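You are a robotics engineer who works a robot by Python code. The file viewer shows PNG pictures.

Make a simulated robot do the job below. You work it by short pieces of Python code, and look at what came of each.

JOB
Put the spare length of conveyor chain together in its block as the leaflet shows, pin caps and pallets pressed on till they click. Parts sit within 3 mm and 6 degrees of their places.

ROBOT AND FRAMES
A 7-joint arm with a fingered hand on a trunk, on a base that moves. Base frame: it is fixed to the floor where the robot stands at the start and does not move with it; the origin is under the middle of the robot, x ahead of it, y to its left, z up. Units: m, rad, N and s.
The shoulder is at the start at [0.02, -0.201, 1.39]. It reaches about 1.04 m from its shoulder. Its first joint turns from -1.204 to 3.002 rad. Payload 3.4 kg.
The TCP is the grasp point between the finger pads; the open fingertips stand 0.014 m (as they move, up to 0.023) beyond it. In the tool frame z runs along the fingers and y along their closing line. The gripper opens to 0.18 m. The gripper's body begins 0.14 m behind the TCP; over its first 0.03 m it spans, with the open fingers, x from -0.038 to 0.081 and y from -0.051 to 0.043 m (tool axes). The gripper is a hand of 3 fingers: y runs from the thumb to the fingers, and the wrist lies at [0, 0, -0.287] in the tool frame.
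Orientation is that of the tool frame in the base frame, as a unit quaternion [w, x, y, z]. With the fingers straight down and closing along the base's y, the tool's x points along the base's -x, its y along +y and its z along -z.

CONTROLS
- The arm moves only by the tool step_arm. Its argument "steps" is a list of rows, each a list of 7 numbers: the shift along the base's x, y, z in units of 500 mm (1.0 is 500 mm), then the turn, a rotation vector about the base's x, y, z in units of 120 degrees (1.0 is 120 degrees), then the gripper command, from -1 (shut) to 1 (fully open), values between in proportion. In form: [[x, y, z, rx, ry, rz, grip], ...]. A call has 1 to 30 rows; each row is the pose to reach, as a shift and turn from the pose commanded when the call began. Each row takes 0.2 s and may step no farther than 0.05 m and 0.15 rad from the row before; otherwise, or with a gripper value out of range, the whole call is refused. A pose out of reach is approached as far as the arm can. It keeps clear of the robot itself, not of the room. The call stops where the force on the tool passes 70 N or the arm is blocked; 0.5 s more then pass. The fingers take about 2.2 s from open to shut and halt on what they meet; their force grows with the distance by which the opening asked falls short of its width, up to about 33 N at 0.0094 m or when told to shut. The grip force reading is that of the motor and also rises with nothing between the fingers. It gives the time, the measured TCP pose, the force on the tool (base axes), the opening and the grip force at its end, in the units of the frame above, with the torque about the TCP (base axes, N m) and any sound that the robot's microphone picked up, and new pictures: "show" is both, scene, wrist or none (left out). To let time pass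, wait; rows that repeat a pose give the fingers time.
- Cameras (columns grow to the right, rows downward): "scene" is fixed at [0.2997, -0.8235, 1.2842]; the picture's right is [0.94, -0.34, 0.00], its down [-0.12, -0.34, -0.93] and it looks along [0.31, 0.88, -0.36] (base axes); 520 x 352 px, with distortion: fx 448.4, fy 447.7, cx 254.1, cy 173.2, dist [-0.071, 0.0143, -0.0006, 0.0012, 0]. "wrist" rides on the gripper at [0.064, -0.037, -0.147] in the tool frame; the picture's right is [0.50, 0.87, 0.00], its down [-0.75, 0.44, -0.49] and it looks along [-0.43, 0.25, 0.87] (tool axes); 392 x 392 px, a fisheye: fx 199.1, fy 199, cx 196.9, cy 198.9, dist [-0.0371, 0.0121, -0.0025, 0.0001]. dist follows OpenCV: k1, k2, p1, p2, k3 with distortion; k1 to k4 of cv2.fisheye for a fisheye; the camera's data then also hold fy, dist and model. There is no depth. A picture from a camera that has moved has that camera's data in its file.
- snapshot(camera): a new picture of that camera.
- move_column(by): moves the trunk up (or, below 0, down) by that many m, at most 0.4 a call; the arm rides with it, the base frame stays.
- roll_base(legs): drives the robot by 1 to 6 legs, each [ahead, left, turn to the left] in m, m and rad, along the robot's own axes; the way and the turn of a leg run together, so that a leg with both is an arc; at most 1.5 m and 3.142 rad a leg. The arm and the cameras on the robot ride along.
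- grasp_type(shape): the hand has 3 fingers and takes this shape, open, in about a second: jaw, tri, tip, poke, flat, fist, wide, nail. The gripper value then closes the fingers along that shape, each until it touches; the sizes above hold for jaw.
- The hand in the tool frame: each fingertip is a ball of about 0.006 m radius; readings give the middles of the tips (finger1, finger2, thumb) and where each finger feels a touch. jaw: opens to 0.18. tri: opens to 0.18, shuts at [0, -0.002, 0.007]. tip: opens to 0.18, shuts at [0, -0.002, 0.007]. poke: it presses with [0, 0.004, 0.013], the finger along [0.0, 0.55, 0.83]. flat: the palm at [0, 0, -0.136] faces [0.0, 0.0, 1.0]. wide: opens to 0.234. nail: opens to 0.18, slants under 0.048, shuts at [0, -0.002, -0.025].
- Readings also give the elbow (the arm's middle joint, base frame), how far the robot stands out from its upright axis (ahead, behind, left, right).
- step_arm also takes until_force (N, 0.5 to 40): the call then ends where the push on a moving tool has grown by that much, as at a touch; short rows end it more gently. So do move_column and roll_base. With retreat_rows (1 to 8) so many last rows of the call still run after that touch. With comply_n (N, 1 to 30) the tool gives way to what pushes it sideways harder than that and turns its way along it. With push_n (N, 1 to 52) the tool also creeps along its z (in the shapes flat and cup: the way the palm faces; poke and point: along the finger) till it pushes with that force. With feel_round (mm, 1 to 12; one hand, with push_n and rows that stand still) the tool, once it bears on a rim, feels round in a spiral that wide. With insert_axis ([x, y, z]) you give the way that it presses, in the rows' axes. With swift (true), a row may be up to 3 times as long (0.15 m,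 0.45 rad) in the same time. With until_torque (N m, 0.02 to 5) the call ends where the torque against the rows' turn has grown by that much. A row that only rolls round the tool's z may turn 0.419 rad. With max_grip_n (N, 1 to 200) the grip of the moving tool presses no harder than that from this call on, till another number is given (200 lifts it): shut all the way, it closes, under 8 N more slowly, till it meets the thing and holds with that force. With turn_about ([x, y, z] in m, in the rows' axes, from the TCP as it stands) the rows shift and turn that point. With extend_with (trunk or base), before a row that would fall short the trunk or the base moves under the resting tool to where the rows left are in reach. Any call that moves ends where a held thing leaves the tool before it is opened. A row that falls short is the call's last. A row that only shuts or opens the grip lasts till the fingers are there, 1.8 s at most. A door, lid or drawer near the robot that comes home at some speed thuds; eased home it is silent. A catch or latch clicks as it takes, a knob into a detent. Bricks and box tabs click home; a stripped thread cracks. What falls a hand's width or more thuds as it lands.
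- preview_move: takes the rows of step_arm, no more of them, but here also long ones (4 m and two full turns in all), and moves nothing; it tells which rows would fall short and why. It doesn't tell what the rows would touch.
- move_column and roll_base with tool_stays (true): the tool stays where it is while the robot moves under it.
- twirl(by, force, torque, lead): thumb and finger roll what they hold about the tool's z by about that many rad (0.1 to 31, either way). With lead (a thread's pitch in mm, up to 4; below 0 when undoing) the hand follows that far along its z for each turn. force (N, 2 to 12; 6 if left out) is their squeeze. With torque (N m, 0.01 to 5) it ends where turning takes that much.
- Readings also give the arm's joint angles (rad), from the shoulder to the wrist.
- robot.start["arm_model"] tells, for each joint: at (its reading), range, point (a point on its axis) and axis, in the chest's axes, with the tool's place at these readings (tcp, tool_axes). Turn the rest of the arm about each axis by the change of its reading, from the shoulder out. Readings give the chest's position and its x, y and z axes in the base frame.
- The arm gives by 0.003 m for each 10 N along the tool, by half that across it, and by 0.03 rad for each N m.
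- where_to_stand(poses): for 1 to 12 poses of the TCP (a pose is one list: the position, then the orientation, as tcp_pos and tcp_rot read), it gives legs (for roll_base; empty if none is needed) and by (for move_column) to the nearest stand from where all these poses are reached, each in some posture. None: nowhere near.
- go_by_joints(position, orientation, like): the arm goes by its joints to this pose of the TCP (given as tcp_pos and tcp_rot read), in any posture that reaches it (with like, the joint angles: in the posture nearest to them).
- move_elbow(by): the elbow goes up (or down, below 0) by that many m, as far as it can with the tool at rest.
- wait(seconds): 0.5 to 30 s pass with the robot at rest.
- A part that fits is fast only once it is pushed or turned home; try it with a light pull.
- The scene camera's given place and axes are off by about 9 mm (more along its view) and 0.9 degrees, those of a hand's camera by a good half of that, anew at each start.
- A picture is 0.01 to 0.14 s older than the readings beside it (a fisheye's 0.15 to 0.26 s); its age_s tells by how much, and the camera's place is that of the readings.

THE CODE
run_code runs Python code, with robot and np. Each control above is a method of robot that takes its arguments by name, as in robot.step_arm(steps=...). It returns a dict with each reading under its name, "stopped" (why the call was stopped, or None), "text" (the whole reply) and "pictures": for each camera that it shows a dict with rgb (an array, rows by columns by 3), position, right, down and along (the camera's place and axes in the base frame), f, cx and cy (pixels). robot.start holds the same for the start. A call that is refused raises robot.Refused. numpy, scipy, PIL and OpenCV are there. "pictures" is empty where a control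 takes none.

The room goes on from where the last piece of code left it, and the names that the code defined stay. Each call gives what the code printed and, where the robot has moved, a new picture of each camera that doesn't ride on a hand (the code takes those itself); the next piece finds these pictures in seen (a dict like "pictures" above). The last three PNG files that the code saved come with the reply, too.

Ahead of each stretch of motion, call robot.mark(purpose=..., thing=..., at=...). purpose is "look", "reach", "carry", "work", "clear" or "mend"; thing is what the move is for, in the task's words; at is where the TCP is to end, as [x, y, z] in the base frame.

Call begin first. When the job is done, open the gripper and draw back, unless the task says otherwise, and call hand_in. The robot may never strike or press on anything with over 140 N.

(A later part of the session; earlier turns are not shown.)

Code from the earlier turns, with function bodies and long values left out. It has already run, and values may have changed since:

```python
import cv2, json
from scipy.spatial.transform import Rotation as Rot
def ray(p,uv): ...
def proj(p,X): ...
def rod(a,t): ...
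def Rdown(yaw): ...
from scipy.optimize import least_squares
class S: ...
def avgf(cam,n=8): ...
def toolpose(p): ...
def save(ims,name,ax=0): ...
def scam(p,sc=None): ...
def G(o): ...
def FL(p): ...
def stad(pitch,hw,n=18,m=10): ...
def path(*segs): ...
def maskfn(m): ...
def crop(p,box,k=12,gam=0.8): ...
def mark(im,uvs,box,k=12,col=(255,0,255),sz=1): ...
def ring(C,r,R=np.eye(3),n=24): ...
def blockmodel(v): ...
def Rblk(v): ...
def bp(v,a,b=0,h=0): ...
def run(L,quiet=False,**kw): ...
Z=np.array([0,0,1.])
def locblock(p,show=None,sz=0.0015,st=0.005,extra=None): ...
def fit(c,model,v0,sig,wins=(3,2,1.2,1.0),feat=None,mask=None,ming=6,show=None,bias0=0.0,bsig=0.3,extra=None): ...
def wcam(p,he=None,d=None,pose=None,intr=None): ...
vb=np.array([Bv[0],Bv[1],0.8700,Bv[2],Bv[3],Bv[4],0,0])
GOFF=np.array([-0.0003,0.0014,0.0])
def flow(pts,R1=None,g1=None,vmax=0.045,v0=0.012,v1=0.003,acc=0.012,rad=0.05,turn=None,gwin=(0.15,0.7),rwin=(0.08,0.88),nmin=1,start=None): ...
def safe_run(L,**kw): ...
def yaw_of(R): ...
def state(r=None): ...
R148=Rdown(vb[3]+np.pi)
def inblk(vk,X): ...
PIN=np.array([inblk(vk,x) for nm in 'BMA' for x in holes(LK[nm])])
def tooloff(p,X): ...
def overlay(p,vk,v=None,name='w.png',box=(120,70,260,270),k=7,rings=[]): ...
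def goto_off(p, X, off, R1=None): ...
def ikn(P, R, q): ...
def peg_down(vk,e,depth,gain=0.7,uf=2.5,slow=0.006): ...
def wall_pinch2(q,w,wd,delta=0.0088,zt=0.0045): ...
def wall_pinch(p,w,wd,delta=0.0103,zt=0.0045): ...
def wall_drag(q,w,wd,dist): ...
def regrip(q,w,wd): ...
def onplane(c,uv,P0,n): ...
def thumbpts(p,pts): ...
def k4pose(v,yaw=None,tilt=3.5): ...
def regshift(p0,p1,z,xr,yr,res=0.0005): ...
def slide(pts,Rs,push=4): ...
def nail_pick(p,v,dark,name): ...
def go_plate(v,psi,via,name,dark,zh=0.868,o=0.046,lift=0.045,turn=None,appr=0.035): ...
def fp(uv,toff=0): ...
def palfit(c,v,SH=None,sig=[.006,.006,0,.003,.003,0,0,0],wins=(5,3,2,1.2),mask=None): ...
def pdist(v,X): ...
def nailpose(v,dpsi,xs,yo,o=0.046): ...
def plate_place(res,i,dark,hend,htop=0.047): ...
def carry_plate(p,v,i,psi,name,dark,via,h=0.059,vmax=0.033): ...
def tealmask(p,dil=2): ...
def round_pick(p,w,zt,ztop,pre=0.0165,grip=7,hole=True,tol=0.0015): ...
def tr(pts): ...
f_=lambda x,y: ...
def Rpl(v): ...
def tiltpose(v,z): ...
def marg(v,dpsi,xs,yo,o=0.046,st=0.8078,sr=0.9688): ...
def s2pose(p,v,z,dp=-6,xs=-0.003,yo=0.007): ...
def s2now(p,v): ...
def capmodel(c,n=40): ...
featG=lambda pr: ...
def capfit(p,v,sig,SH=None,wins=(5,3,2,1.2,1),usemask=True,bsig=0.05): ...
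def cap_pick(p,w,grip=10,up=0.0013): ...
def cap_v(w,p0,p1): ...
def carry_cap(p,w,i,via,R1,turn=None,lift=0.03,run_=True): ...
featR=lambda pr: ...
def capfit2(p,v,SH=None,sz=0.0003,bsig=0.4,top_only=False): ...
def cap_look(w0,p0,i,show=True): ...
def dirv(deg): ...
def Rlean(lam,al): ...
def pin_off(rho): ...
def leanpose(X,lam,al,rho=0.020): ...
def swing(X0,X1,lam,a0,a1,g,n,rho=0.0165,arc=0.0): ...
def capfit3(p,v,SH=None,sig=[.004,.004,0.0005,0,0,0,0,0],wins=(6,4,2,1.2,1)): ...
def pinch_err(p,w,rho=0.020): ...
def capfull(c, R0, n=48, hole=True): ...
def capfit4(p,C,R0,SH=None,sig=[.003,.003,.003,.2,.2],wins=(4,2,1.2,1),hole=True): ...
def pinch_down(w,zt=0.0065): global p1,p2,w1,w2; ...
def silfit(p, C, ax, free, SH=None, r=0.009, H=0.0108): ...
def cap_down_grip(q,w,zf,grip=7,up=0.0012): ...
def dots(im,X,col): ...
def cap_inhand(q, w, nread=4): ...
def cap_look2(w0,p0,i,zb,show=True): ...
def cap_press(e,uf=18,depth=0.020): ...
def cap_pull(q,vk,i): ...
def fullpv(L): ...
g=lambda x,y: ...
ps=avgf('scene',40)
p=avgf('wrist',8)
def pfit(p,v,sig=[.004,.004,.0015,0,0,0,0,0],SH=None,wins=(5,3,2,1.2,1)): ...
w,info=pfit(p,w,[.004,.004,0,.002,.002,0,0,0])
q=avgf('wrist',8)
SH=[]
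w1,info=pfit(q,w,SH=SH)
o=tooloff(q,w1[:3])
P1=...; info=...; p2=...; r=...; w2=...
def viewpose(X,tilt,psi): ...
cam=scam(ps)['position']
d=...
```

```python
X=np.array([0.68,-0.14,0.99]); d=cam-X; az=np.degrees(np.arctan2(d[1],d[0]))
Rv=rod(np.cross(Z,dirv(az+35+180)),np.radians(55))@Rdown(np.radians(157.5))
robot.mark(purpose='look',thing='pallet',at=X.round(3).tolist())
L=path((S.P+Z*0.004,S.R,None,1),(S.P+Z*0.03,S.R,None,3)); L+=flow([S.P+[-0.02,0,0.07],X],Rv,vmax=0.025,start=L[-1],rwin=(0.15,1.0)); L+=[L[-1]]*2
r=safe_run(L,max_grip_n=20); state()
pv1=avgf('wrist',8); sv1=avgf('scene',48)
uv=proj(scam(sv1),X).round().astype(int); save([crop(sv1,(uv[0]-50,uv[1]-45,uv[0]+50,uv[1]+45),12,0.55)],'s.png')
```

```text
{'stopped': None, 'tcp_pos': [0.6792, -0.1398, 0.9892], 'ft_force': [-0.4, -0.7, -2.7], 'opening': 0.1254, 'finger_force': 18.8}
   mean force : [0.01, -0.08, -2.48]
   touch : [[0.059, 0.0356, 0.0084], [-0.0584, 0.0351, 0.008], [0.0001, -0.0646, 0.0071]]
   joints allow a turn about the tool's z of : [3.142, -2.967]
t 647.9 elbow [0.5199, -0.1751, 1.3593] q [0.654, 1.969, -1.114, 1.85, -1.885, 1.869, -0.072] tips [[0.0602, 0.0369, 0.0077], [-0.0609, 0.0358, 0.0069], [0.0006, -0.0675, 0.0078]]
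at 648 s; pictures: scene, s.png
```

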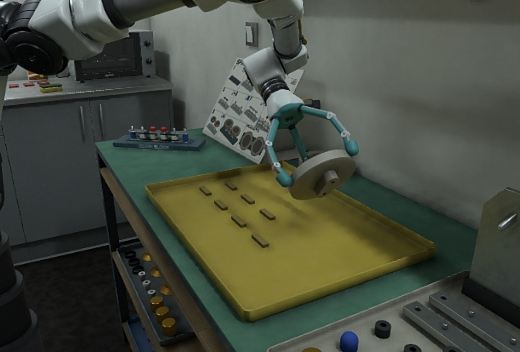

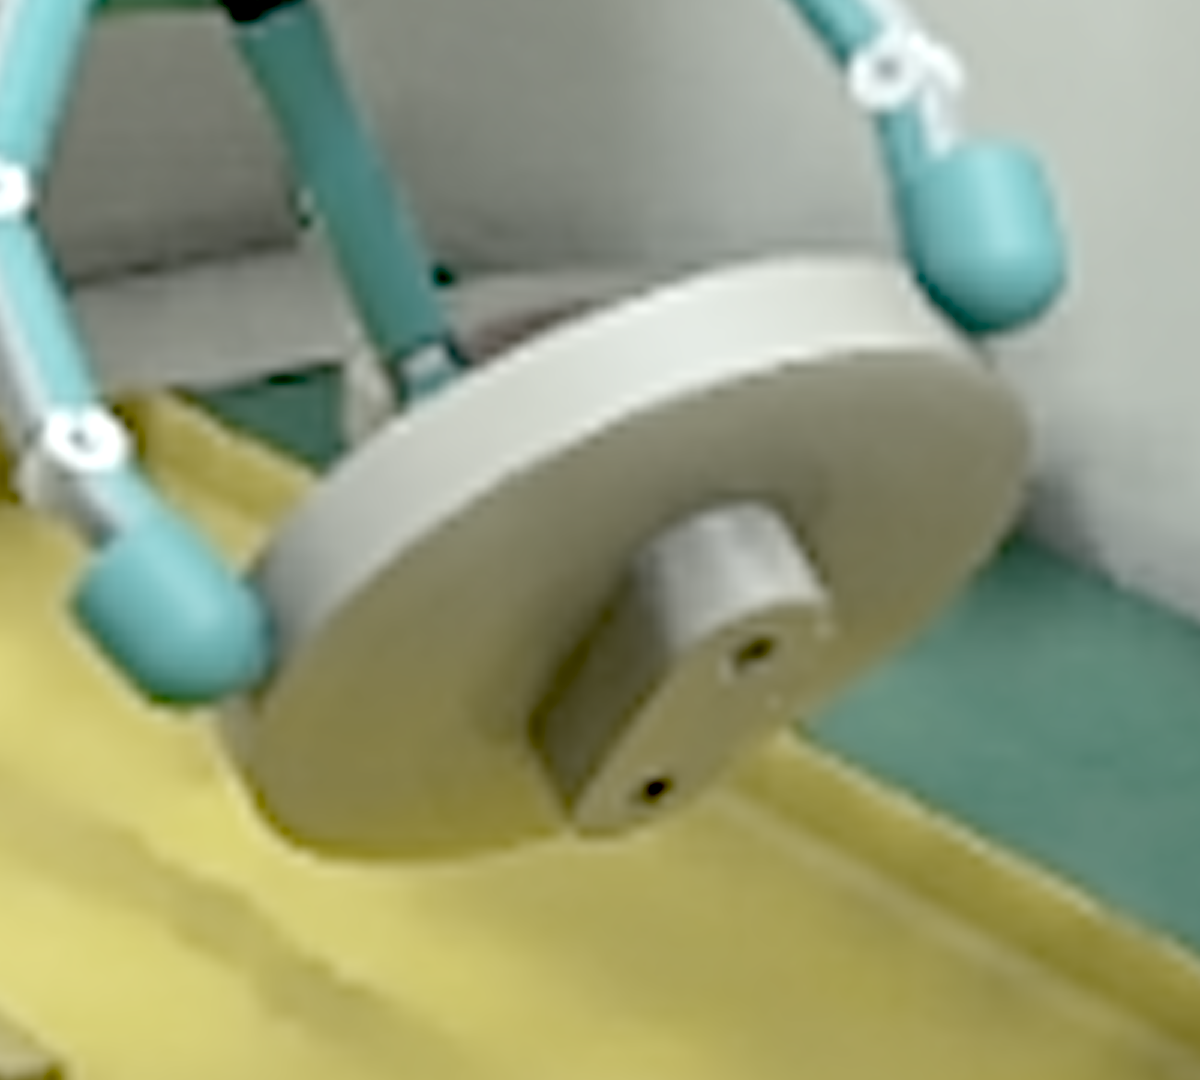

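```python
def palframe(p,w0,p0):
    # pallet pose in the hand from the wrist picture (any hand tilt): returns centre of top and rotation, in tool axes
    c=wcam(p); P,R=toolpose(p); n=60; a=np.arange(n)/n*2*np.pi; U0=np.c_[np.cos(a),np.sin(a),0*a]
    def m(v):
        Rr=R@Rot.from_rotvec([v[3],v[4],0]).as_matrix(); U=U0@Rr.T; C=P+R@(v[:3]+GOFF)
        return np.r_[C+U*w0[3],C+U*w0[4]],np.r_[U,-U],np.zeros(2*n)
    v,info=fit(c,m,np.r_[tooloff(p0,w0[:3]),0,0],[.003,.003,.002,.04,.04],mask=maskfn(tealmask(p,1)),bsig=0.1,wins=(4,2,1.2,1)); return v,info
hv0,info=palframe(p2,w2,p2); print('at pick',hv0.round(4),info)
hv,info=palframe(pv1,w2,p2); print('tilted',hv.round(4),info)
def under(sv,p,hv,h0,SH):
    cs=scam(sv); P,R=toolpose(p); Rr=R@Rot.from_rotvec([hv[3],hv[4],0]).as_matrix(); C=P+R@(hv[:3]+GOFF)
    n=72; a=np.arange(n)/n*2*np.pi; U0=np.c_[np.cos(a),np.sin(a),0*a]; dc=cs['position']-C; near=(U0@Rr.T)@dc>0.25*np.linalg.norm(dc); rt=cs['right']; dn=cs['down']
    def geo(v): return C+rt*v[0]+dn*v[1],Rr@Rot.from_rotvec([v[2],v[3],0]).as_matrix()
    def m(v):
        Cc,Rq=geo(v); U=U0@Rq.T; return np.r_[Cc+Rq[:,2]*v[4]+U*v[5],(Cc+U*v[5])[near]],np.r_[U,U[near]],np.zeros(n+near.sum())
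    v,info=fit(cs,m,[0,0,0,0,0.016,0.067],[.005,.005,.02,.02,.002,.001],mask=maskfn(tealmask(sv,1)),bsig=0.1,wins=(4,2.5,1.5,1),show=SH,ming=4); Cc,Rq=geo(v); print('disc',v.round(4),info)
    # hole centroids
    Gm=FL(sv).mean(2); H=[]
    for x,y in h0:
        for it in range(4):
            gx,gy=np.meshgrid(np.arange(-3,3.01,0.25)+x,np.arange(-3,3.01,0.25)+y); I=cv2.remap(Gm,gx.astype(np.float32),gy.astype(np.float32),cv2.INTER_CUBIC)
            rr=np.hypot(gx-x,gy-y); bg=np.median(I[(rr>2.2)&(rr<3)]); wg=np.clip(bg-I-0.25*(bg-I.min()),0,None)*(rr<2.6); x,y=(wg*gx).sum()/wg.sum(),(wg*gy).sum()/wg.sum()
        H.append([x,y])
    H=np.array(H)
    def holes(z): 
        u_=np.array([np.cos(z[0]),np.sin(z[0]),0]); return proj(cs,np.array([Cc+Rq@(u_*s*0.01865+[0,0,z[1]]) for s in (1,-1)]))
    best=min((least_squares(lambda z:(holes(z)-H).ravel(),[a0,0.037],x_scale=[0.1,0.002]) for a0 in np.arange(0,6.28,0.8)),key=lambda r:r.cost)
    # direction only, from the rays on the foot plane
    Q=[]
    for h in H:
        dr=ray(cs,h); t=((Cc+Rq[:,2]*best.x[1]-cs['position'])@Rq[:,2])/(dr@Rq[:,2]); Q.append(Rq.T@(cs['position']+dr*t-Cc))
    Q=np.array(Q); dq=Q[0]-Q[1]
    print('holes',H.round(2),'yaw in tool',np.degrees(best.x[0]).round(1)%180,'foot depth',best.x[1].round(4),'res',best.fun.round(2),'| plane: yaw',np.degrees(np.arctan2(dq[1],dq[0])).round(1)%180,'pitch',np.linalg.norm(dq).round(4),'mid',Q.mean(0).round(4))
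    return Cc,Rq,best.x
SH=[]; o0=np.array([uv[0]-50,uv[1]-45])-0.5
Cc,Rq,zf=under(sv1,pv1,hv,[o0+np.array([755,652])/12,o0+np.array([653,790])/12],SH)
def footover(sv,Cc,Rq,yaw,dep,uv,k=14,hw=0.01375):
    cs=scam(sv); box=(uv[0]-30,uv[1]-20,uv[0]+35,uv[1]+35); im=crop(sv,box,k,0.55); Pp,N=stad(0.0373,hw); Ry=rod([0,0,1.],yaw)
    for z_,col in ((dep,(255,0,255)),(0.016,(0,255,255))):
        for x in Pp: mark(im,proj(cs,Cc+Rq@(Ry@np.r_[x,z_])),np.array(box[:2]),k,col)
    for s in (1,-1):
        for a in np.arange(10)/10*2*np.pi: mark(im,proj(cs,Cc+Rq@(Ry@np.array([s*0.01865+0.0037*np.cos(a),0.0037*np.sin(a),dep]))),np.array(box[:2]),k,(255,0,0))
    return im
save(SH+[footover(sv1,Cc,Rq,zf[0],zf[1],uv)],'f.png',1)
```

```text
at pick [ 0.0005  0.0013 -0.0023 -0.0052  0.0057] {'n': 115, 'N': 120, 'med': 0.13, 'inl': 0.93, 'bias': 0.01}
tilted [ 0.0008  0.0019 -0.0025 -0.004   0.0135] {'n': 111, 'N': 120, 'med': 0.19, 'inl': 0.85, 'bias': 0.1}
disc [-0.0007  0.0002  0.0027 -0.0097  0.0173  0.0673] {'n': 82, 'N': 102, 'med': 0.2, 'inl': 0.85, 'bias': 0.02}
holes [[332.39 181.78]
 [324.08 193.32]] yaw in tool 59.10000000000002 foot depth 0.0373 res [-0.34  0.25 -0.37  0.14] | plane: yaw 59.6 pitch 0.0377 mid [0.0007 0.0001 0.0373]
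at 648 s; pictures: f.png
```

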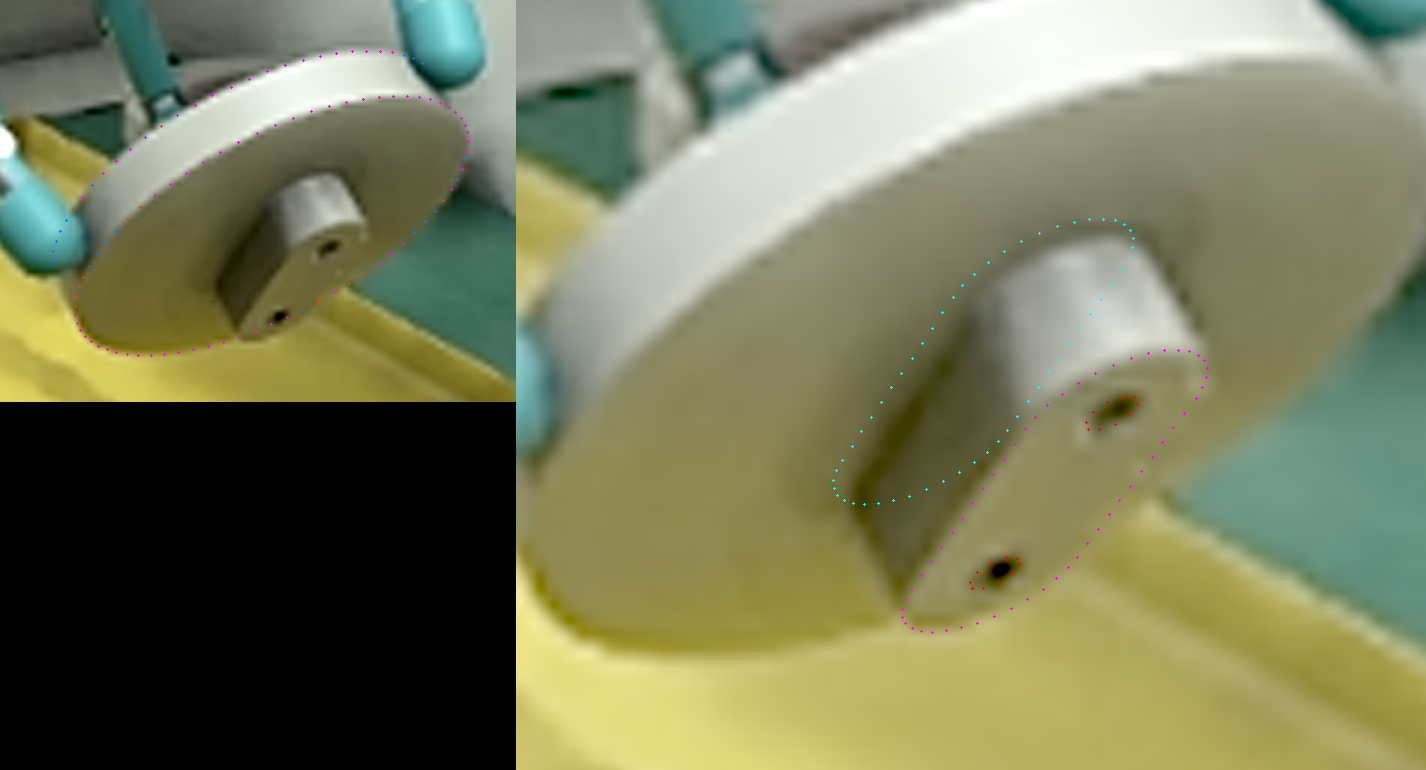

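```python
PHI=59.4; FD=0.0375
def pal_target(i,hv,phi,h,psi_hint):
    psi=np.degrees(vb[3])+phi; psi+=180*np.round((psi_hint-psi)/180); R1=Rdown(np.radians(psi)); a=(PIN[i]+PIN[i+1])/2
    return bp(vb,a[0],a[1],0.047+h)-R1@(hv[:3]+[0,0,FD]+GOFF),R1
P1,R1=pal_target(0,hv,PHI,0.011,207); print(P1,np.degrees(yaw_of(R1)))
via=[np.array([0.57,0.18,1.0]),np.array([0.46,0.52,0.995])]; dirn=P1-via[-1]; dirn[2]=0; dirn/=np.linalg.norm(dirn)
L=flow(via+[P1-dirn*0.04+Z*0.02,P1],R1,vmax=0.04,v0=0.01,rad=0.1,rwin=(0.0,0.7)); L+=[L[-1]]*2; print(len(L),fullpv(L)[:200])
if 'every row' in fullpv(L):
    robot.mark(purpose='carry',thing='pallet',at=P1.round(3).tolist())
    r=run(L); state()
def pal_look(hv0,w0,p0,i,phi,show=True):
    q=avgf('wrist',8); P,R=toolpose(q); c=wcam(q)
    w_=w0.copy(); w_[:3]=P+R@(hv0[:3]+GOFF); hv,info=palframe(q,w_,q)
    Rr=R@Rot.from_rotvec([hv[3],hv[4],0]).as_matrix(); C=P+R@(hv[:3]+GOFF)
    m=np.zeros((392,392),np.uint8); pts=np.r_[proj(c,ring(C,w0[3],np.eye(3),60)),proj(c,ring(C+Rr[:,2]*0.018,w0[3],np.eye(3),60))]
    cv2.fillConvexPoly(m,cv2.convexHull(pts.round().astype(np.int32)),1)
    for Cx in DONE_PAL:
        pts=np.r_[proj(c,ring(Cx,w0[3],np.eye(3),60)),proj(c,ring(Cx-Z*0.018,w0[3],np.eye(3),60))]; cv2.fillConvexPoly(m,cv2.convexHull(pts.round().astype(np.int32)),1)
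    m=cv2.dilate(m,np.ones((7,7),np.uint8))>0; SH=[]
    vk,inf2=locblock(q,SH,extra=m); F=C+Rr[:,2]*FD; a=(PIN[i]+PIN[i+1])/2; e=inblk(vk,F)-a
    u_=Rblk(vk).T@(Rr@np.array([np.cos(np.radians(phi)),np.sin(np.radians(phi)),0])); ry=(np.degrees(np.arctan2(u_[1],u_[0]))+90)%180-90; ax=Rblk(vk).T@-Rr[:,2]
    print('in hand',hv.round(4),info['med'],'block',inf2,'err',(e*1000).round(2),'yaw',round(ry,2),'tilt',np.degrees(ax[:2]).round(1))
    if show: save(SH,'f.png',1); overlay(q,vk,None,box=(0,0,392,392),k=3)
    return q,vk,hv,e,ry
DONE_PAL=[]
if not r['stopped']: q4,vk,hv4,e,ry=pal_look(hv,w2,p2,0,PHI)
```

```text
[0.4235 0.6594 0.963 ] -152.3043419660283
27 would fall short: row 21, 22, 23, 24, 25, 26, 27 (row 21: joint 1, 2 at its end (1 is at the shoulder); short by 0.016 m and 0.0 rad; another posture of the arm reaches the last pose; with extend_with
Traceback (most recent call last):
  File "code273", line 26, in <module>
    if not r['stopped']: q4,vk,hv4,e,ry=pal_look(hv,w2,p2,0,PHI)
                                        ~~~~~~~~^^^^^^^^^^^^^^^^
  File "code273", line 20, in pal_look
    vk,inf2=locblock(q,SH,extra=m); F=C+Rr[:,2]*FD; a=(PIN[i]+PIN[i+1])/2; e=inblk(vk,F)-a
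            ~~~~~~~~^^^^^^^^^^^^^^
  File "code40", line 9, in locblock
    return fit(c,blockmodel,vb,[.003,.003,sz,.01,0,0,st,st],mask=maskfn(m),show=show,bsig=0.001,wins=(4,2.5,1.5,1,1))
  File "code41", line 11, in fit
    E=uv+off[:,None]*n; wt=np.minimum(1,g/np.percentile(g[ok],40))[ok]
                                          ~~~~~~~~~~~~~^^^^^^^^^^
IndexError: index -1 is out of bounds for axis 0 with size 0
at 648 s; pictures: scene
```

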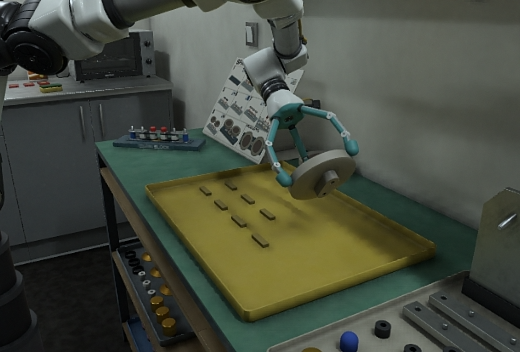

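```python
Rl=Rdown(np.radians(160)); cands={}
for nm,(Xl,via) in dict(a=([0.68,-0.10,0.985],[[0.58,0.2,0.99],[0.46,0.52,0.99]]),b=([0.66,-0.02,0.98],[[0.57,0.22,0.985],[0.46,0.52,0.985]]),c=([0.70,-0.08,0.97],[[0.58,0.2,0.98],[0.46,0.52,0.985]])).items():
    via=[np.array(v_) for v_ in via]; dirn=P1-via[-1]; dirn[2]=0; dirn/=np.linalg.norm(dirn)
    L=flow([np.array(Xl)],Rl,vmax=0.03,v0=0.004,v1=0.015,rwin=(0,1))
    L+=flow(via+[P1-dirn*0.04+Z*0.018,P1],R1,vmax=0.04,v0=0.02,rad=0.1,rwin=(0.05,0.85),start=L[-1]); L+=[L[-1]]; cands[nm]=L; print(nm,len(L),fullpv(L)[:120])
```

```text
a 33 every row is in reach
b 31 every row is in reach
c 33 every row is in reach
at 648 s; pictures: scene
```

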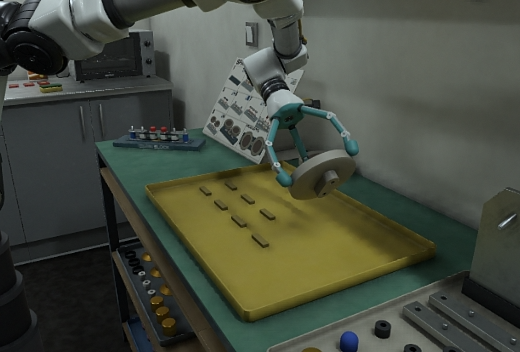

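```python
L=cands['b'][:30]; print(np.linalg.norm(L[-1][0]-P1))
robot.mark(purpose='carry',thing='pallet',at=P1.round(3).tolist())
r=safe_run(L); state()
if r is not None and not r['stopped']:
    r=run([L[-1]],quiet=True)
    q4,vk,hv4,e,ry=pal_look(hv,w2,p2,0,PHI); ps=avgf('scene',24); save([crop(ps,(108,100,188,152),16)],'s.png')
```

```text
0.0
{'stopped': None, 'tcp_pos': [0.4239, 0.6597, 0.9615], 'ft_force': [-0.1, 0.2, -2.2], 'opening': 0.1254, 'finger_force': 18.4}
   touch : [[0.0582, 0.037, 0.0079], [-0.0581, 0.0346, 0.007], [-0.0001, -0.0641, 0.0068]]
   joints allow a turn about the tool's z of : [3.491, -2.443]
t 654.2 elbow [0.4829, 0.308, 1.2002] q [1.431, 0.412, -1.162, 0.979, -1.894, 1.749, -0.41] tips [[0.0616, 0.0369, 0.0078], [-0.0611, 0.0368, 0.0074], [0.0001, -0.0677, 0.0066]]
in hand [ 0.0013  0.0025 -0.0014 -0.     -0.0013] 0.13 block {'n': 60, 'N': 168, 'med': 0.09, 'inl': 0.9, 'bias': 0.0} err [ 1.53 -0.42  9.66] yaw -0.14 tilt [ 0.6 -0.1]
at 655 s; pictures: scene, f.png, w.png, s.png
```

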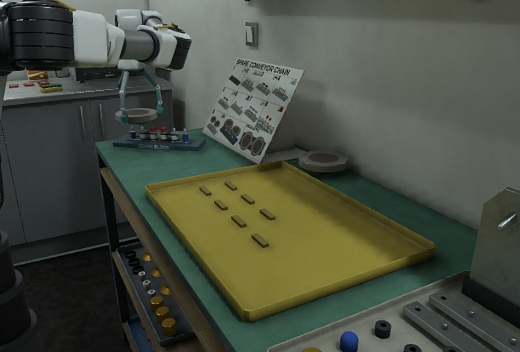

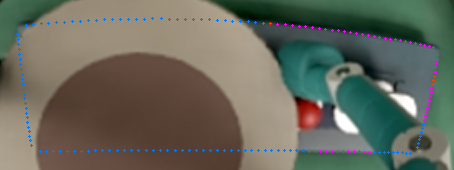

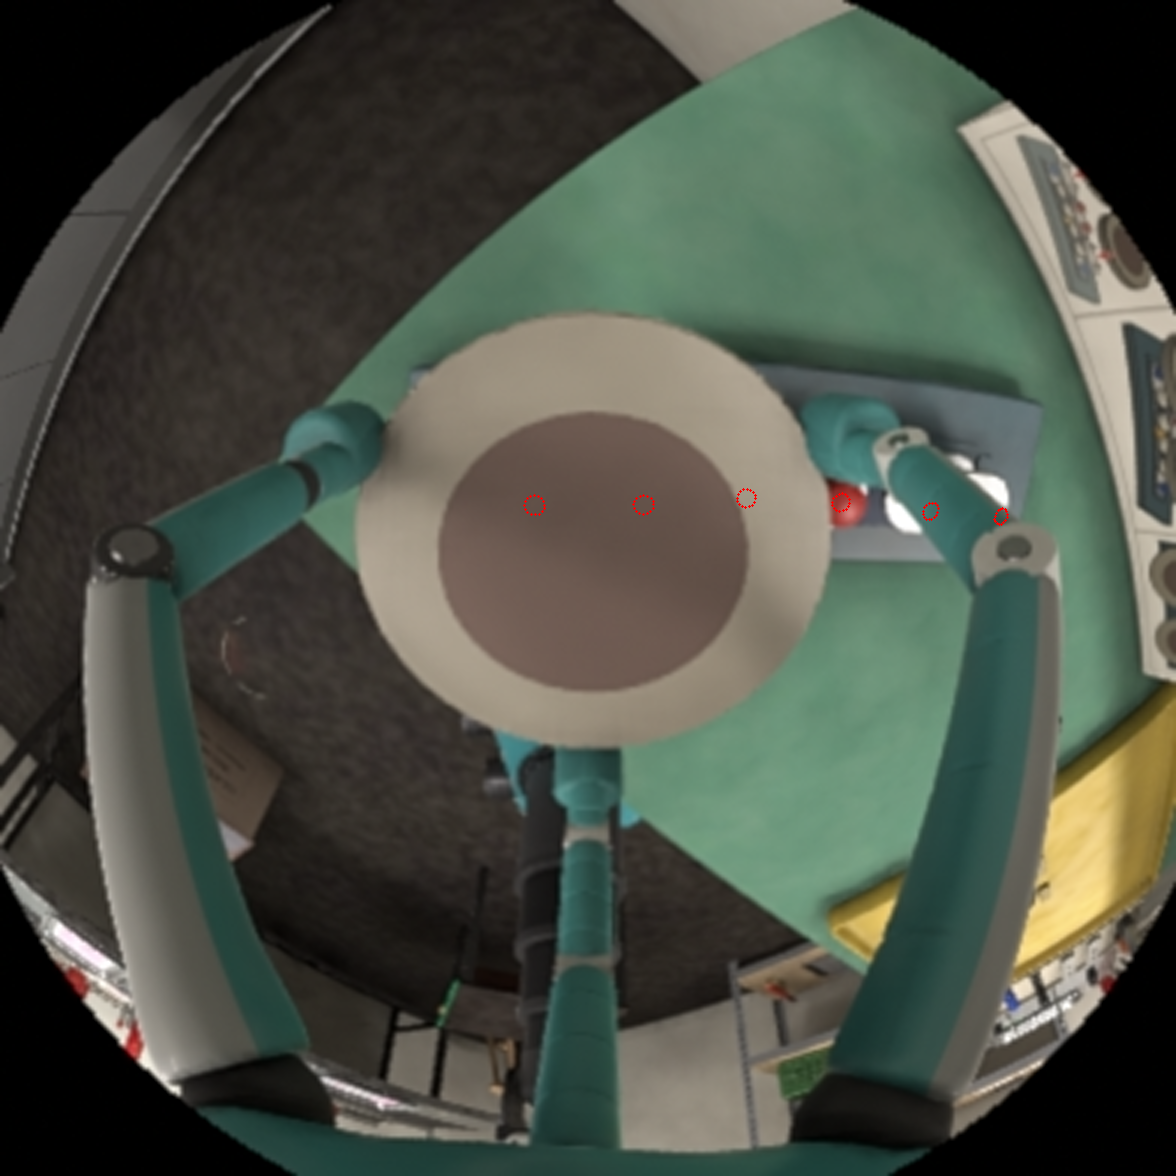

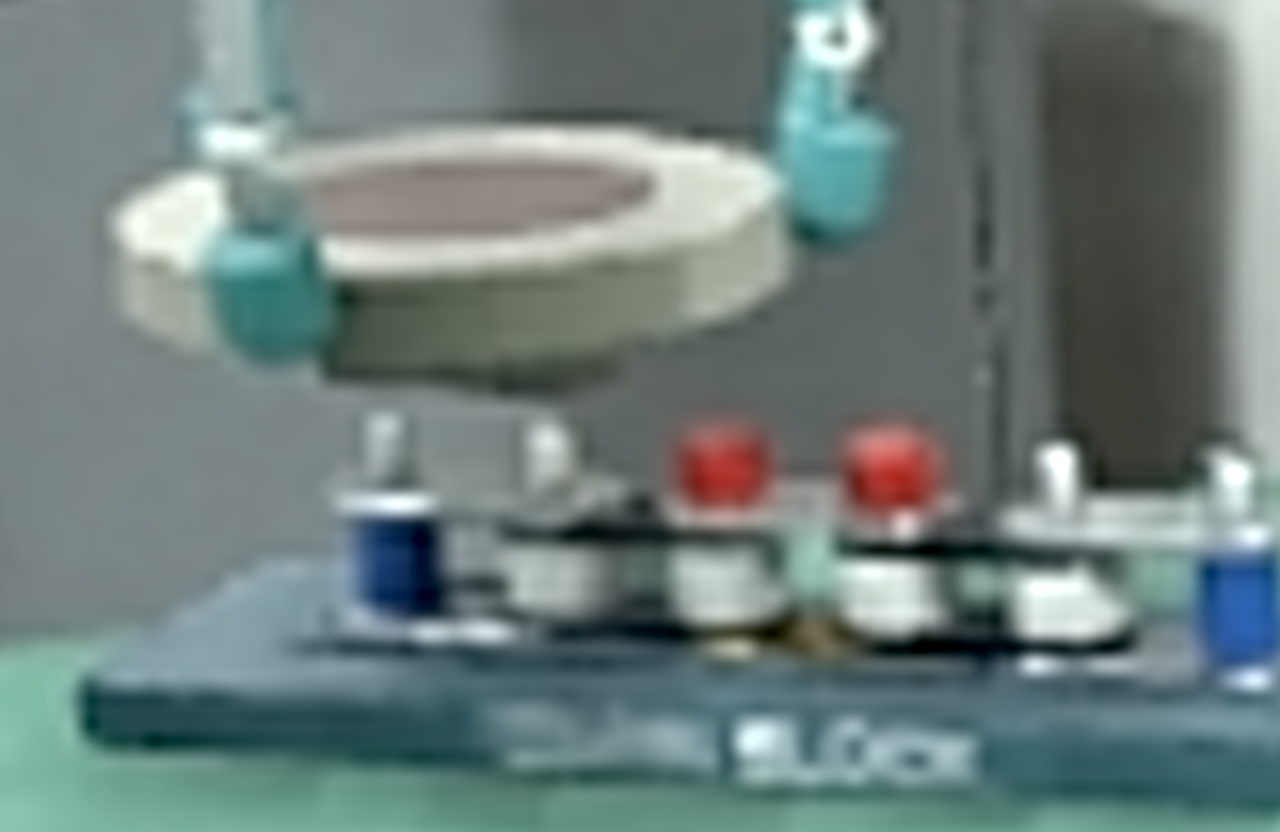

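```python
c=wcam(q4); box=(128,112,158,142); im=crop(q4,box,24)
X,N,_=blockmodel(vk)[:3]
for x in X: mark(im,proj(c,x),np.array(box[:2]),24,(255,0,255))
box2=(266,150,346,195); im2=crop(q4,box2,12)
for x in np.r_[ring(bp(vk,PIN[3,0],PIN[3,1],0.0446),0.009,np.eye(3),24),X]: mark(im2,proj(c,x),np.array(box2[:2]),12,(255,0,255))
save([im,im2],'f.png',1); print((vk-vb).round(4))
```

```text
[ 0.0005  0.0016  0.0009 -0.0004  0.      0.     -0.0004 -0.0011]
at 655 s; pictures: f.png
```

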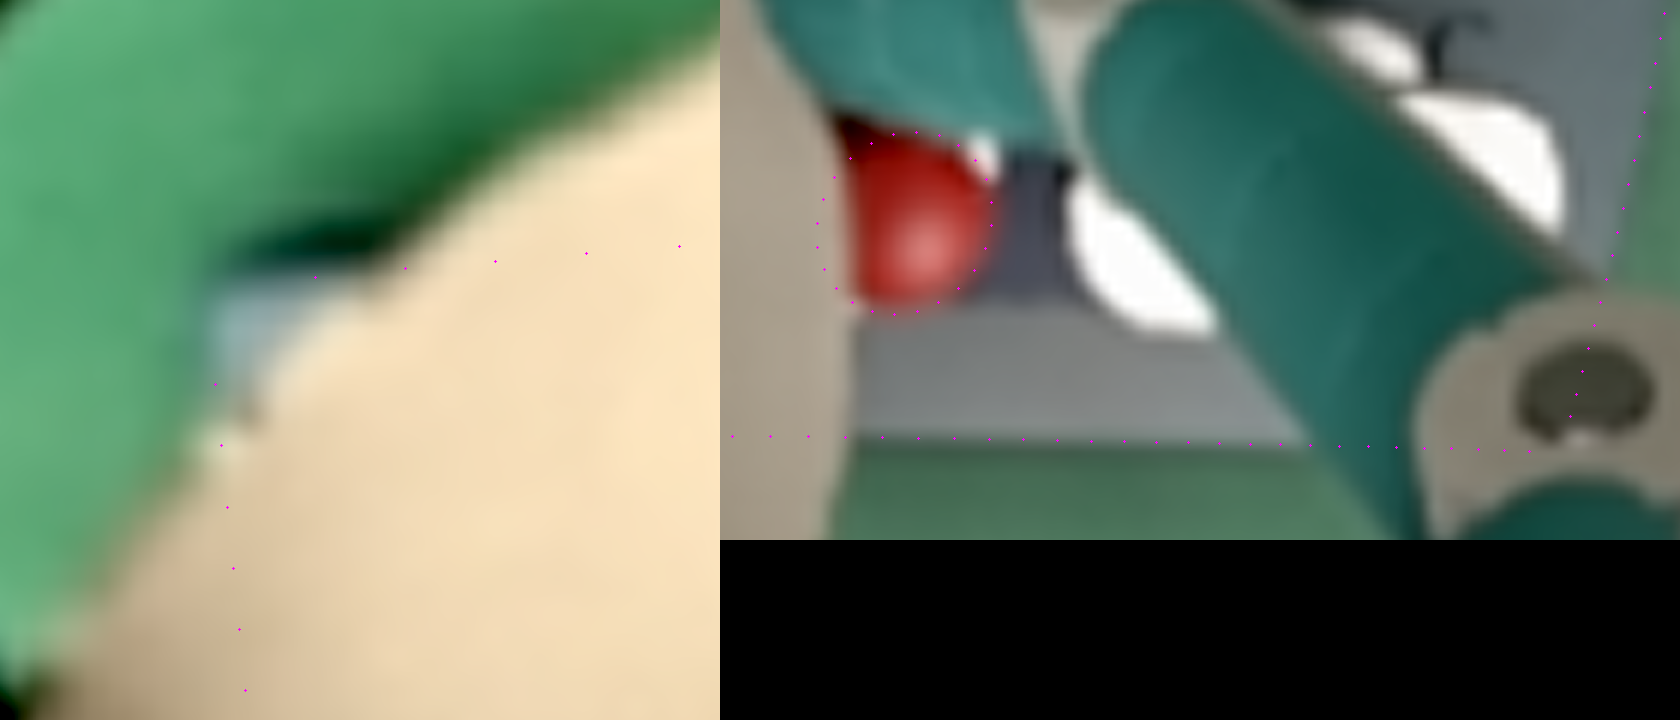

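```python
def scene_check(ps,q,vk,hv,i,phi,r_=0.0671,ri=0.0427,k=16):
    cs=scam(ps); P,R=toolpose(q); Rr=R@Rot.from_rotvec([hv[3],hv[4],0]).as_matrix(); C=P+R@(hv[:3]+GOFF); rt,dn=cs['right'],cs['down']; SH=[]
    n=90; a=np.arange(n)/n*2*np.pi; U=np.c_[np.cos(a),np.sin(a),0*a]@Rr.T; dc=cs['position']-C; cs_=U@dc/np.linalg.norm(dc); side_=np.abs(cs_)<0.35; near=cs_>0.1
    ee=np.cross(Rr[:,2],dc); ee/=np.linalg.norm(ee); zz=np.linspace(0.003,0.015,6)[:,None]*Rr[:,2]
    def m(v):
        Cc=C+rt*v[0]+dn*v[1]; return np.r_[Cc+U*v[2],Cc+U*ri,Cc+ee*v[2]+zz,Cc-ee*v[2]+zz],np.r_[U,-U,np.tile(ee,(6,1)),np.tile(-ee,(6,1))],np.zeros(2*n+12)
    v,info=fit(cs,m,[0,0,r_],[.005,.005,.0005],mask=maskfn(tealmask(ps,1)),bsig=0.1,wins=(2,1.5,1),show=SH,ming=8)
    # pins and caps by centroid
    out=[]
    for j in range(6):
        hh=0.040; X=bp(vk,PIN[j,0],PIN[j,1],hh if j not in (2,3) else 0.039); uv=proj(cs,X); xs=np.arange(-4,4.01,0.1); ys=np.arange(-0.8,0.81,0.4)
        gx,gy=np.meshgrid(uv[0]+xs,uv[1]+ys); I=cv2.remap(FL(ps),gx.astype(np.float32),gy.astype(np.float32),cv2.INTER_CUBIC).mean(0); I=(I[:,0]-I[:,1]) if j in (2,3) else I.mean(1)
        wg=np.clip(I-(np.median(np.r_[I[:5],I[-5:]])*0.7+I.max()*0.3),0,None); out.append((wg*xs).sum()/wg.sum()*((X-cs['position'])@cs['along'])/cs['f'])
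    print('disc shift right/down mm',(v[:2]*1000).round(2),info,'pins shift right',(np.array(out)*1000).round(2),'right in block',(Rblk(vk).T@rt).round(2)); save(SH,'s.png')
ps=avgf('scene',40); scene_check(ps,q4,vk,hv4,0,PHI)
```

```text
disc shift right/down mm [-3.24  1.03] {'n': 170, 'N': 192, 'med': 0.16, 'inl': 0.94, 'bias': 0.05} pins shift right [-4.22 -3.49 -1.84 -1.43 -2.22 -0.77] right in block [ 0.98  0.2  -0.01]
at 655 s; pictures: s.png
```

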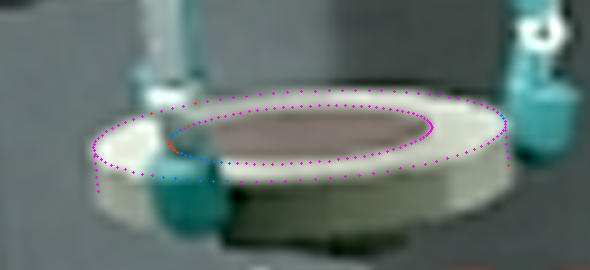

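```python
BIAS=np.array([0.0003,0,0])
def pal_align(vk,e,ry,h,gain):
    d=-Rblk(vk)[:,:2]@e[:2]*gain; d[2]=h-e[2]; R1=rod([0,0,1.],-np.radians(ry))@S.R if abs(ry)>0.5 else S.R
    return run(path((S.P+d,R1,None,1),(S.P+d,R1,None,2)),quiet=True)
e=e-BIAS
for k in range(3):
    pal_align(vk,e,ry,0.003,0.9 if k==0 else 0.6); q5,vk,hv5,e,ry=pal_look(hv4,w2,p2,0,PHI); e=e-BIAS
    if np.linalg.norm(e[:2])<0.0008: break
if np.linalg.norm(e[:2])<0.001:
    r=peg_down(vk,e,0.0145,gain=0.4,uf=3,slow=0.006); q6,vk,hv6,e,ry=pal_look(hv5,w2,p2,0,PHI)
ps=avgf('scene',24); save([crop(ps,(108,100,188,152),16)],'s.png')
```

```text
in hand [ 0.0012  0.0025 -0.0012 -0.001  -0.0026] 0.14 block {'n': 63, 'N': 168, 'med': 0.09, 'inl': 0.92, 'bias': -0.0} err [-1.44 -0.25  4.95] yaw -0.18 tilt [0.4 0.2]
in hand [ 0.0012  0.0028 -0.0012  0.0006 -0.0002] 0.13 block {'n': 64, 'N': 168, 'med': 0.1, 'inl': 0.89, 'bias': 0.0} err [ 1.62 -0.83  1.53] yaw -0.18 tilt [ 0.6 -0.1]
in hand [ 0.0012  0.0028 -0.0013 -0.0011 -0.0005] 0.14 block {'n': 65, 'N': 168, 'med': 0.12, 'inl': 0.97, 'bias': 0.0} err [-0.41  0.57  3.15] yaw -0.26 tilt [0.6 0.1]
{'stopped': None, 'tcp_pos': [0.4238, 0.6611, 0.9385], 'ft_force': [0.0, 0.8, -0.4], 'opening': 0.1254, 'finger_force': 17.6}
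   touch : [[0.0593, 0.0363, 0.0074], [-0.0573, 0.0361, 0.0084], [0.0008, -0.0645, 0.0074]]
   joints allow a turn about the tool's z of : [3.491, -2.443]
in hand [ 0.0013  0.0028 -0.0012 -0.0002 -0.0009] 0.15 block {'n': 63, 'N': 168, 'med': 0.12, 'inl': 0.9, 'bias': -0.0} err [ -0.57   0.07 -10.22] yaw -0.25 tilt [0.4 0.1]
at 659 s; pictures: scene, f.png, w.png, s.png
```

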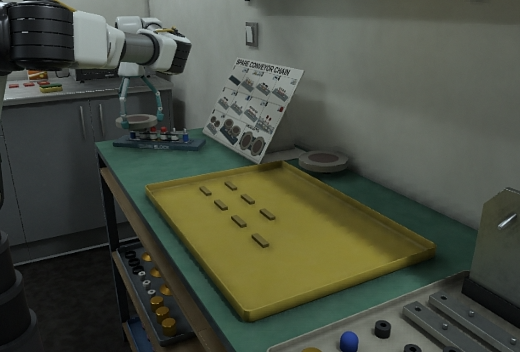

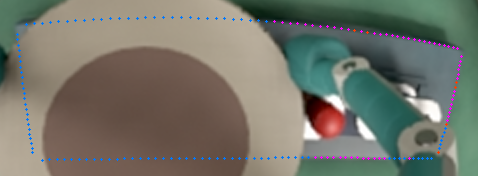

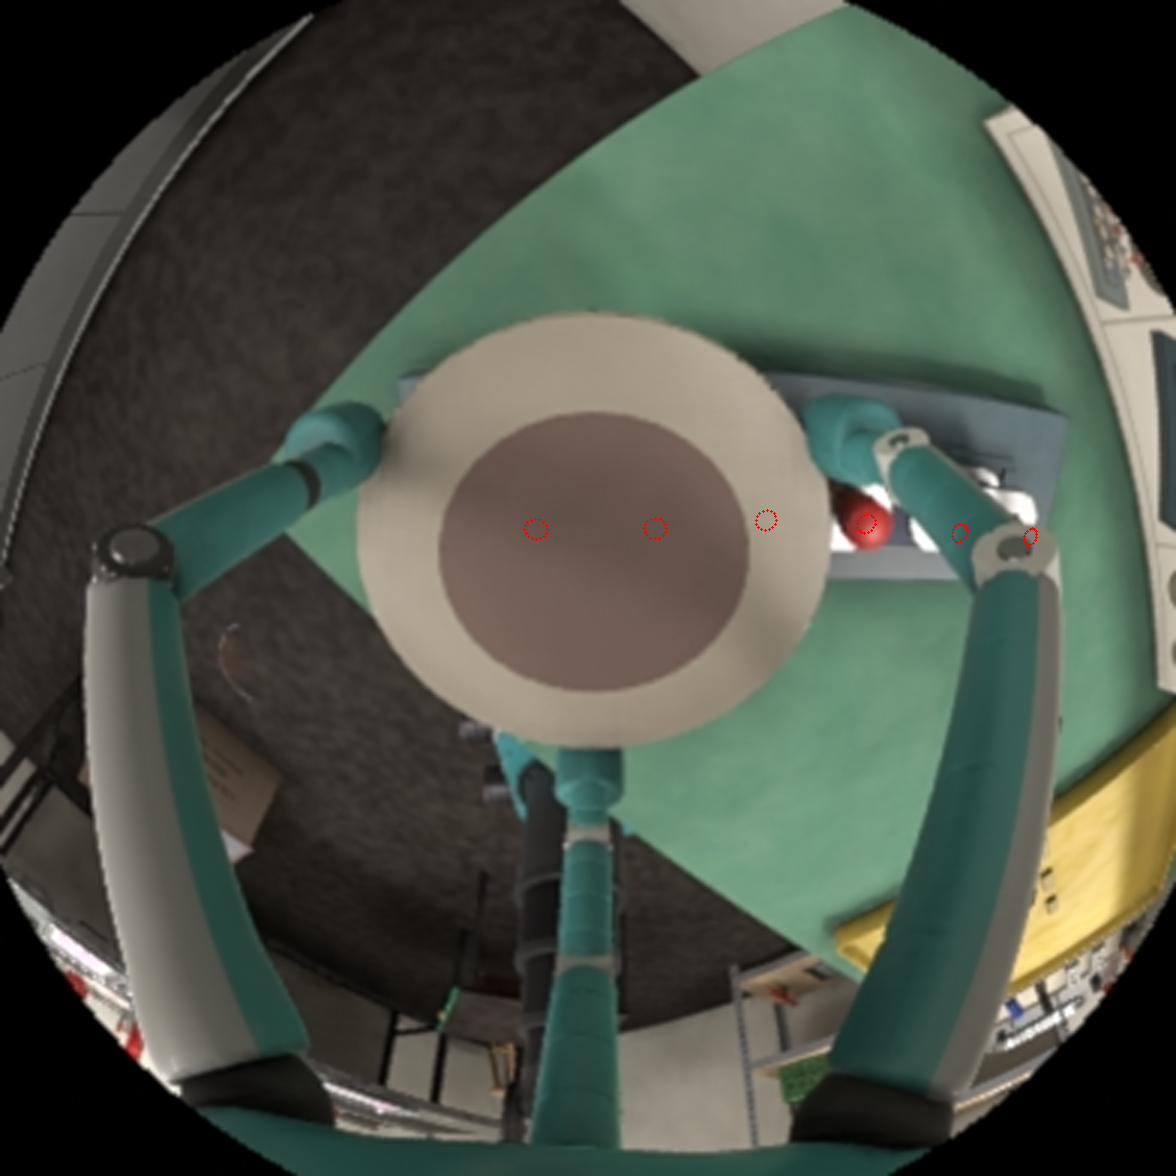

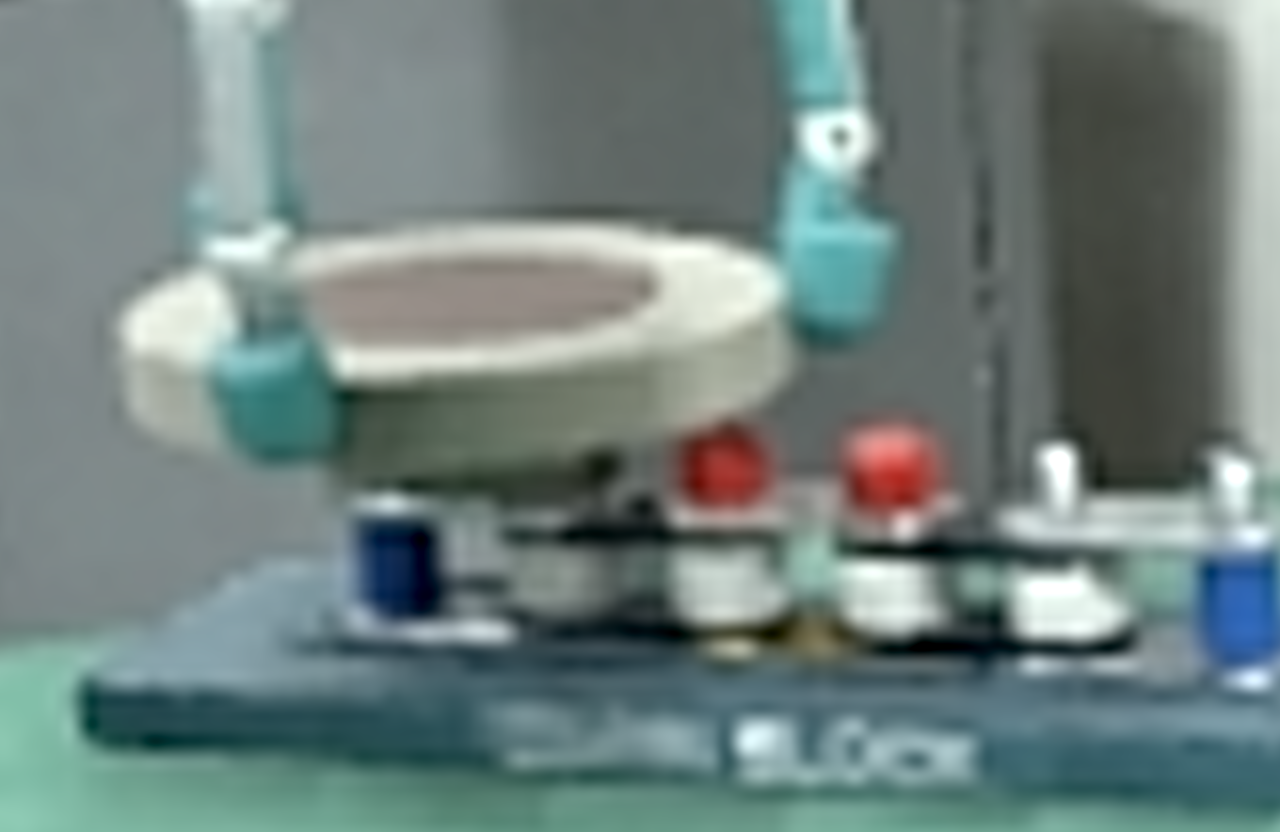

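```python
import inspect
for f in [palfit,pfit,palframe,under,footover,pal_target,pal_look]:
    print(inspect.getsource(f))
print(S.last['text'])
q=avgf('wrist',6); ps=avgf('scene',8)
print(type(q),q.keys())
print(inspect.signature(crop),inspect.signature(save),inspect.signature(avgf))
```

```text
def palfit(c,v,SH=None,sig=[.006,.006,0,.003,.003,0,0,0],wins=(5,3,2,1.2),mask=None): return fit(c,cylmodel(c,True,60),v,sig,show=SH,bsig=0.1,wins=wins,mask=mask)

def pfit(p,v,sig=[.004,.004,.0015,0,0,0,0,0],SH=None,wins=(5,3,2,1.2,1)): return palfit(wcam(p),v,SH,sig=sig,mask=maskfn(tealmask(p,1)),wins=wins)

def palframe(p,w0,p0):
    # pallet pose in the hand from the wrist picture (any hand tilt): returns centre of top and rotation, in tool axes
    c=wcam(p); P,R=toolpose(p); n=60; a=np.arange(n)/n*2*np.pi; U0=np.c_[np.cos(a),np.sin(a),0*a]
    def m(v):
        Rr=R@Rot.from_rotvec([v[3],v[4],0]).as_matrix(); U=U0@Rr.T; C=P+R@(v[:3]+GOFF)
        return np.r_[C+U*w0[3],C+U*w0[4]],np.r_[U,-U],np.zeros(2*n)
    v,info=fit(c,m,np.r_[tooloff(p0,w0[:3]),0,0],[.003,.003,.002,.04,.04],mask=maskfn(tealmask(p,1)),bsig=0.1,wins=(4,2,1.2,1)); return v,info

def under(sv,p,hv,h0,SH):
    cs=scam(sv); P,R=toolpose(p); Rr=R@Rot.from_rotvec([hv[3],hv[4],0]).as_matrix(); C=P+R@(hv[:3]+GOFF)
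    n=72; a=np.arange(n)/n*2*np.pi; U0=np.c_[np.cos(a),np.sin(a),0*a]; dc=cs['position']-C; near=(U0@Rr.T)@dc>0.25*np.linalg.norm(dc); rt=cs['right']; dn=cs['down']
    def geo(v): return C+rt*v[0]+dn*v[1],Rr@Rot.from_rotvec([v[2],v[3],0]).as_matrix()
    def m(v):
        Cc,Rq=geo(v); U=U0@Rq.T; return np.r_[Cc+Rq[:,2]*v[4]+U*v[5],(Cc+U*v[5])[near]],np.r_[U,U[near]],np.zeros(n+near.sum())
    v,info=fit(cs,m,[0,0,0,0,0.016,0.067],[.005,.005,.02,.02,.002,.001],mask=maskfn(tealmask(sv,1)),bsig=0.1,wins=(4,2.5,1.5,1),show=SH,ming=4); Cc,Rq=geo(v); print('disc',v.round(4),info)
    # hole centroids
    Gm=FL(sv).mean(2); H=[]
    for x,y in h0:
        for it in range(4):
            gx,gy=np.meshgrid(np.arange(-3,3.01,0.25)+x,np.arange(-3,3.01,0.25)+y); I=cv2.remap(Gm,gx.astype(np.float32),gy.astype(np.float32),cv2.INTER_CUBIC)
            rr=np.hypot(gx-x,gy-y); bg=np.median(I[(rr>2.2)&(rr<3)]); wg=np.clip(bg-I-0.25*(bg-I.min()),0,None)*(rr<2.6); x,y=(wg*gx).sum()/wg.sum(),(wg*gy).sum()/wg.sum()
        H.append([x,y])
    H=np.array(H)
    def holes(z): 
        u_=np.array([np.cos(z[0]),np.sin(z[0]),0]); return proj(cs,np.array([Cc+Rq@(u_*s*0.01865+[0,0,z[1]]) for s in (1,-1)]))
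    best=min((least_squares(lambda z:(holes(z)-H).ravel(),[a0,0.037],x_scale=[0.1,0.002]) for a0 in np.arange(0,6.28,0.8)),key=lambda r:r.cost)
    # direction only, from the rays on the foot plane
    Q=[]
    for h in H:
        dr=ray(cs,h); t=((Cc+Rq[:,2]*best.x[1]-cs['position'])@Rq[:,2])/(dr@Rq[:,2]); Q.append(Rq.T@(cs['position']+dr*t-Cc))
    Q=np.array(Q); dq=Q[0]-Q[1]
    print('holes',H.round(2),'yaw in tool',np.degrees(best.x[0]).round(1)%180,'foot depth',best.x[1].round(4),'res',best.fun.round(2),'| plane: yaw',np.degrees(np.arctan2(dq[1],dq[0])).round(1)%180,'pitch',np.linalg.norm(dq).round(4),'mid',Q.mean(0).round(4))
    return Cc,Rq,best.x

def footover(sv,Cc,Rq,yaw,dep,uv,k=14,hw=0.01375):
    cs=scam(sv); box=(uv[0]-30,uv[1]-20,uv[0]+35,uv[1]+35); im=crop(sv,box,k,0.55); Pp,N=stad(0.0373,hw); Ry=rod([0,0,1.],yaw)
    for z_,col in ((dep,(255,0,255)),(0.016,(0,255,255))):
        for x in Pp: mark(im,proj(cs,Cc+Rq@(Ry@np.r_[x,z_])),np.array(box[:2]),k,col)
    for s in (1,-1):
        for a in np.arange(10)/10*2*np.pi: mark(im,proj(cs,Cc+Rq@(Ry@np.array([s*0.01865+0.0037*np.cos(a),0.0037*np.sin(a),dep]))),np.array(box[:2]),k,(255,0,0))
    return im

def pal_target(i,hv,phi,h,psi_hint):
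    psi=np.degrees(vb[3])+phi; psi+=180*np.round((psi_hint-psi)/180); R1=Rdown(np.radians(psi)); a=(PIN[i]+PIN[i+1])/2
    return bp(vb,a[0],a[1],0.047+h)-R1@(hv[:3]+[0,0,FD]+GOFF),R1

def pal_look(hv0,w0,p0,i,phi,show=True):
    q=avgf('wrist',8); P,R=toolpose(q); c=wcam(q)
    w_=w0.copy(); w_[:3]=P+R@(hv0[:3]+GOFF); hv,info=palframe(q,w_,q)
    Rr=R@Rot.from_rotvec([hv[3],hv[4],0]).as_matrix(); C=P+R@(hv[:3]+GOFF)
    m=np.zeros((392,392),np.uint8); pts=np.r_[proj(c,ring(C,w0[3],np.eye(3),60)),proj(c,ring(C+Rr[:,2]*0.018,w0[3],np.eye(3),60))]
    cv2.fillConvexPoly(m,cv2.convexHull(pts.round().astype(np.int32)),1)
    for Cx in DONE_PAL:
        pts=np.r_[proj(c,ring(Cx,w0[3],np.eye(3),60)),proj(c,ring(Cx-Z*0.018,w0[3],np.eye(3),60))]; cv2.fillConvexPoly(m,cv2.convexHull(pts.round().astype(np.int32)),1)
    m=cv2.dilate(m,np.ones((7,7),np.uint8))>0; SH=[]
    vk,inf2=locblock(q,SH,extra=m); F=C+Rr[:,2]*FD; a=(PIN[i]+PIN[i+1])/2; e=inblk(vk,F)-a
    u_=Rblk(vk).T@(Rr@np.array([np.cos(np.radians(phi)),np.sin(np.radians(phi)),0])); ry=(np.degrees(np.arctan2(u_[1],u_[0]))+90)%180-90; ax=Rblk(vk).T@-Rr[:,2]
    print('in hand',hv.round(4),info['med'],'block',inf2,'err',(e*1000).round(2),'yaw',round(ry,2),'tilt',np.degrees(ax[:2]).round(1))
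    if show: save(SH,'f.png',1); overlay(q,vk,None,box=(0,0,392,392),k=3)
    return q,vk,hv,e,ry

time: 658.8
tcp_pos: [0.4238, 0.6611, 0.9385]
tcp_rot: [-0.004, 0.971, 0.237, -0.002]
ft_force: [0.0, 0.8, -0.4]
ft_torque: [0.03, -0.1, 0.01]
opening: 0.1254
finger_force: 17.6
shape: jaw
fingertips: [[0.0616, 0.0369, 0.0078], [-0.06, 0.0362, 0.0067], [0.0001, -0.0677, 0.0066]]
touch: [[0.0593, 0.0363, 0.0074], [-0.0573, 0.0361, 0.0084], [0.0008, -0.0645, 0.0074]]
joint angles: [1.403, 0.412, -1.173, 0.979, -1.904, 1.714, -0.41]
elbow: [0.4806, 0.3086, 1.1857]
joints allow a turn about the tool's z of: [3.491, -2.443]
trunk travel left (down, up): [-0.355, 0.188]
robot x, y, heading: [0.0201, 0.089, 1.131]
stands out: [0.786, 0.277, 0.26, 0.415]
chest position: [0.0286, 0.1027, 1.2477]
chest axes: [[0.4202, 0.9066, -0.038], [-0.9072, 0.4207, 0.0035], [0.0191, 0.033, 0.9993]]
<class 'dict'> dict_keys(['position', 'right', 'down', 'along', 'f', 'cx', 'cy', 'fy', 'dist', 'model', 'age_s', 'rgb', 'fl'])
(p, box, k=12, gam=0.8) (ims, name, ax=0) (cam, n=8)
at 659 s; pictures: none, as the robot has not moved
```

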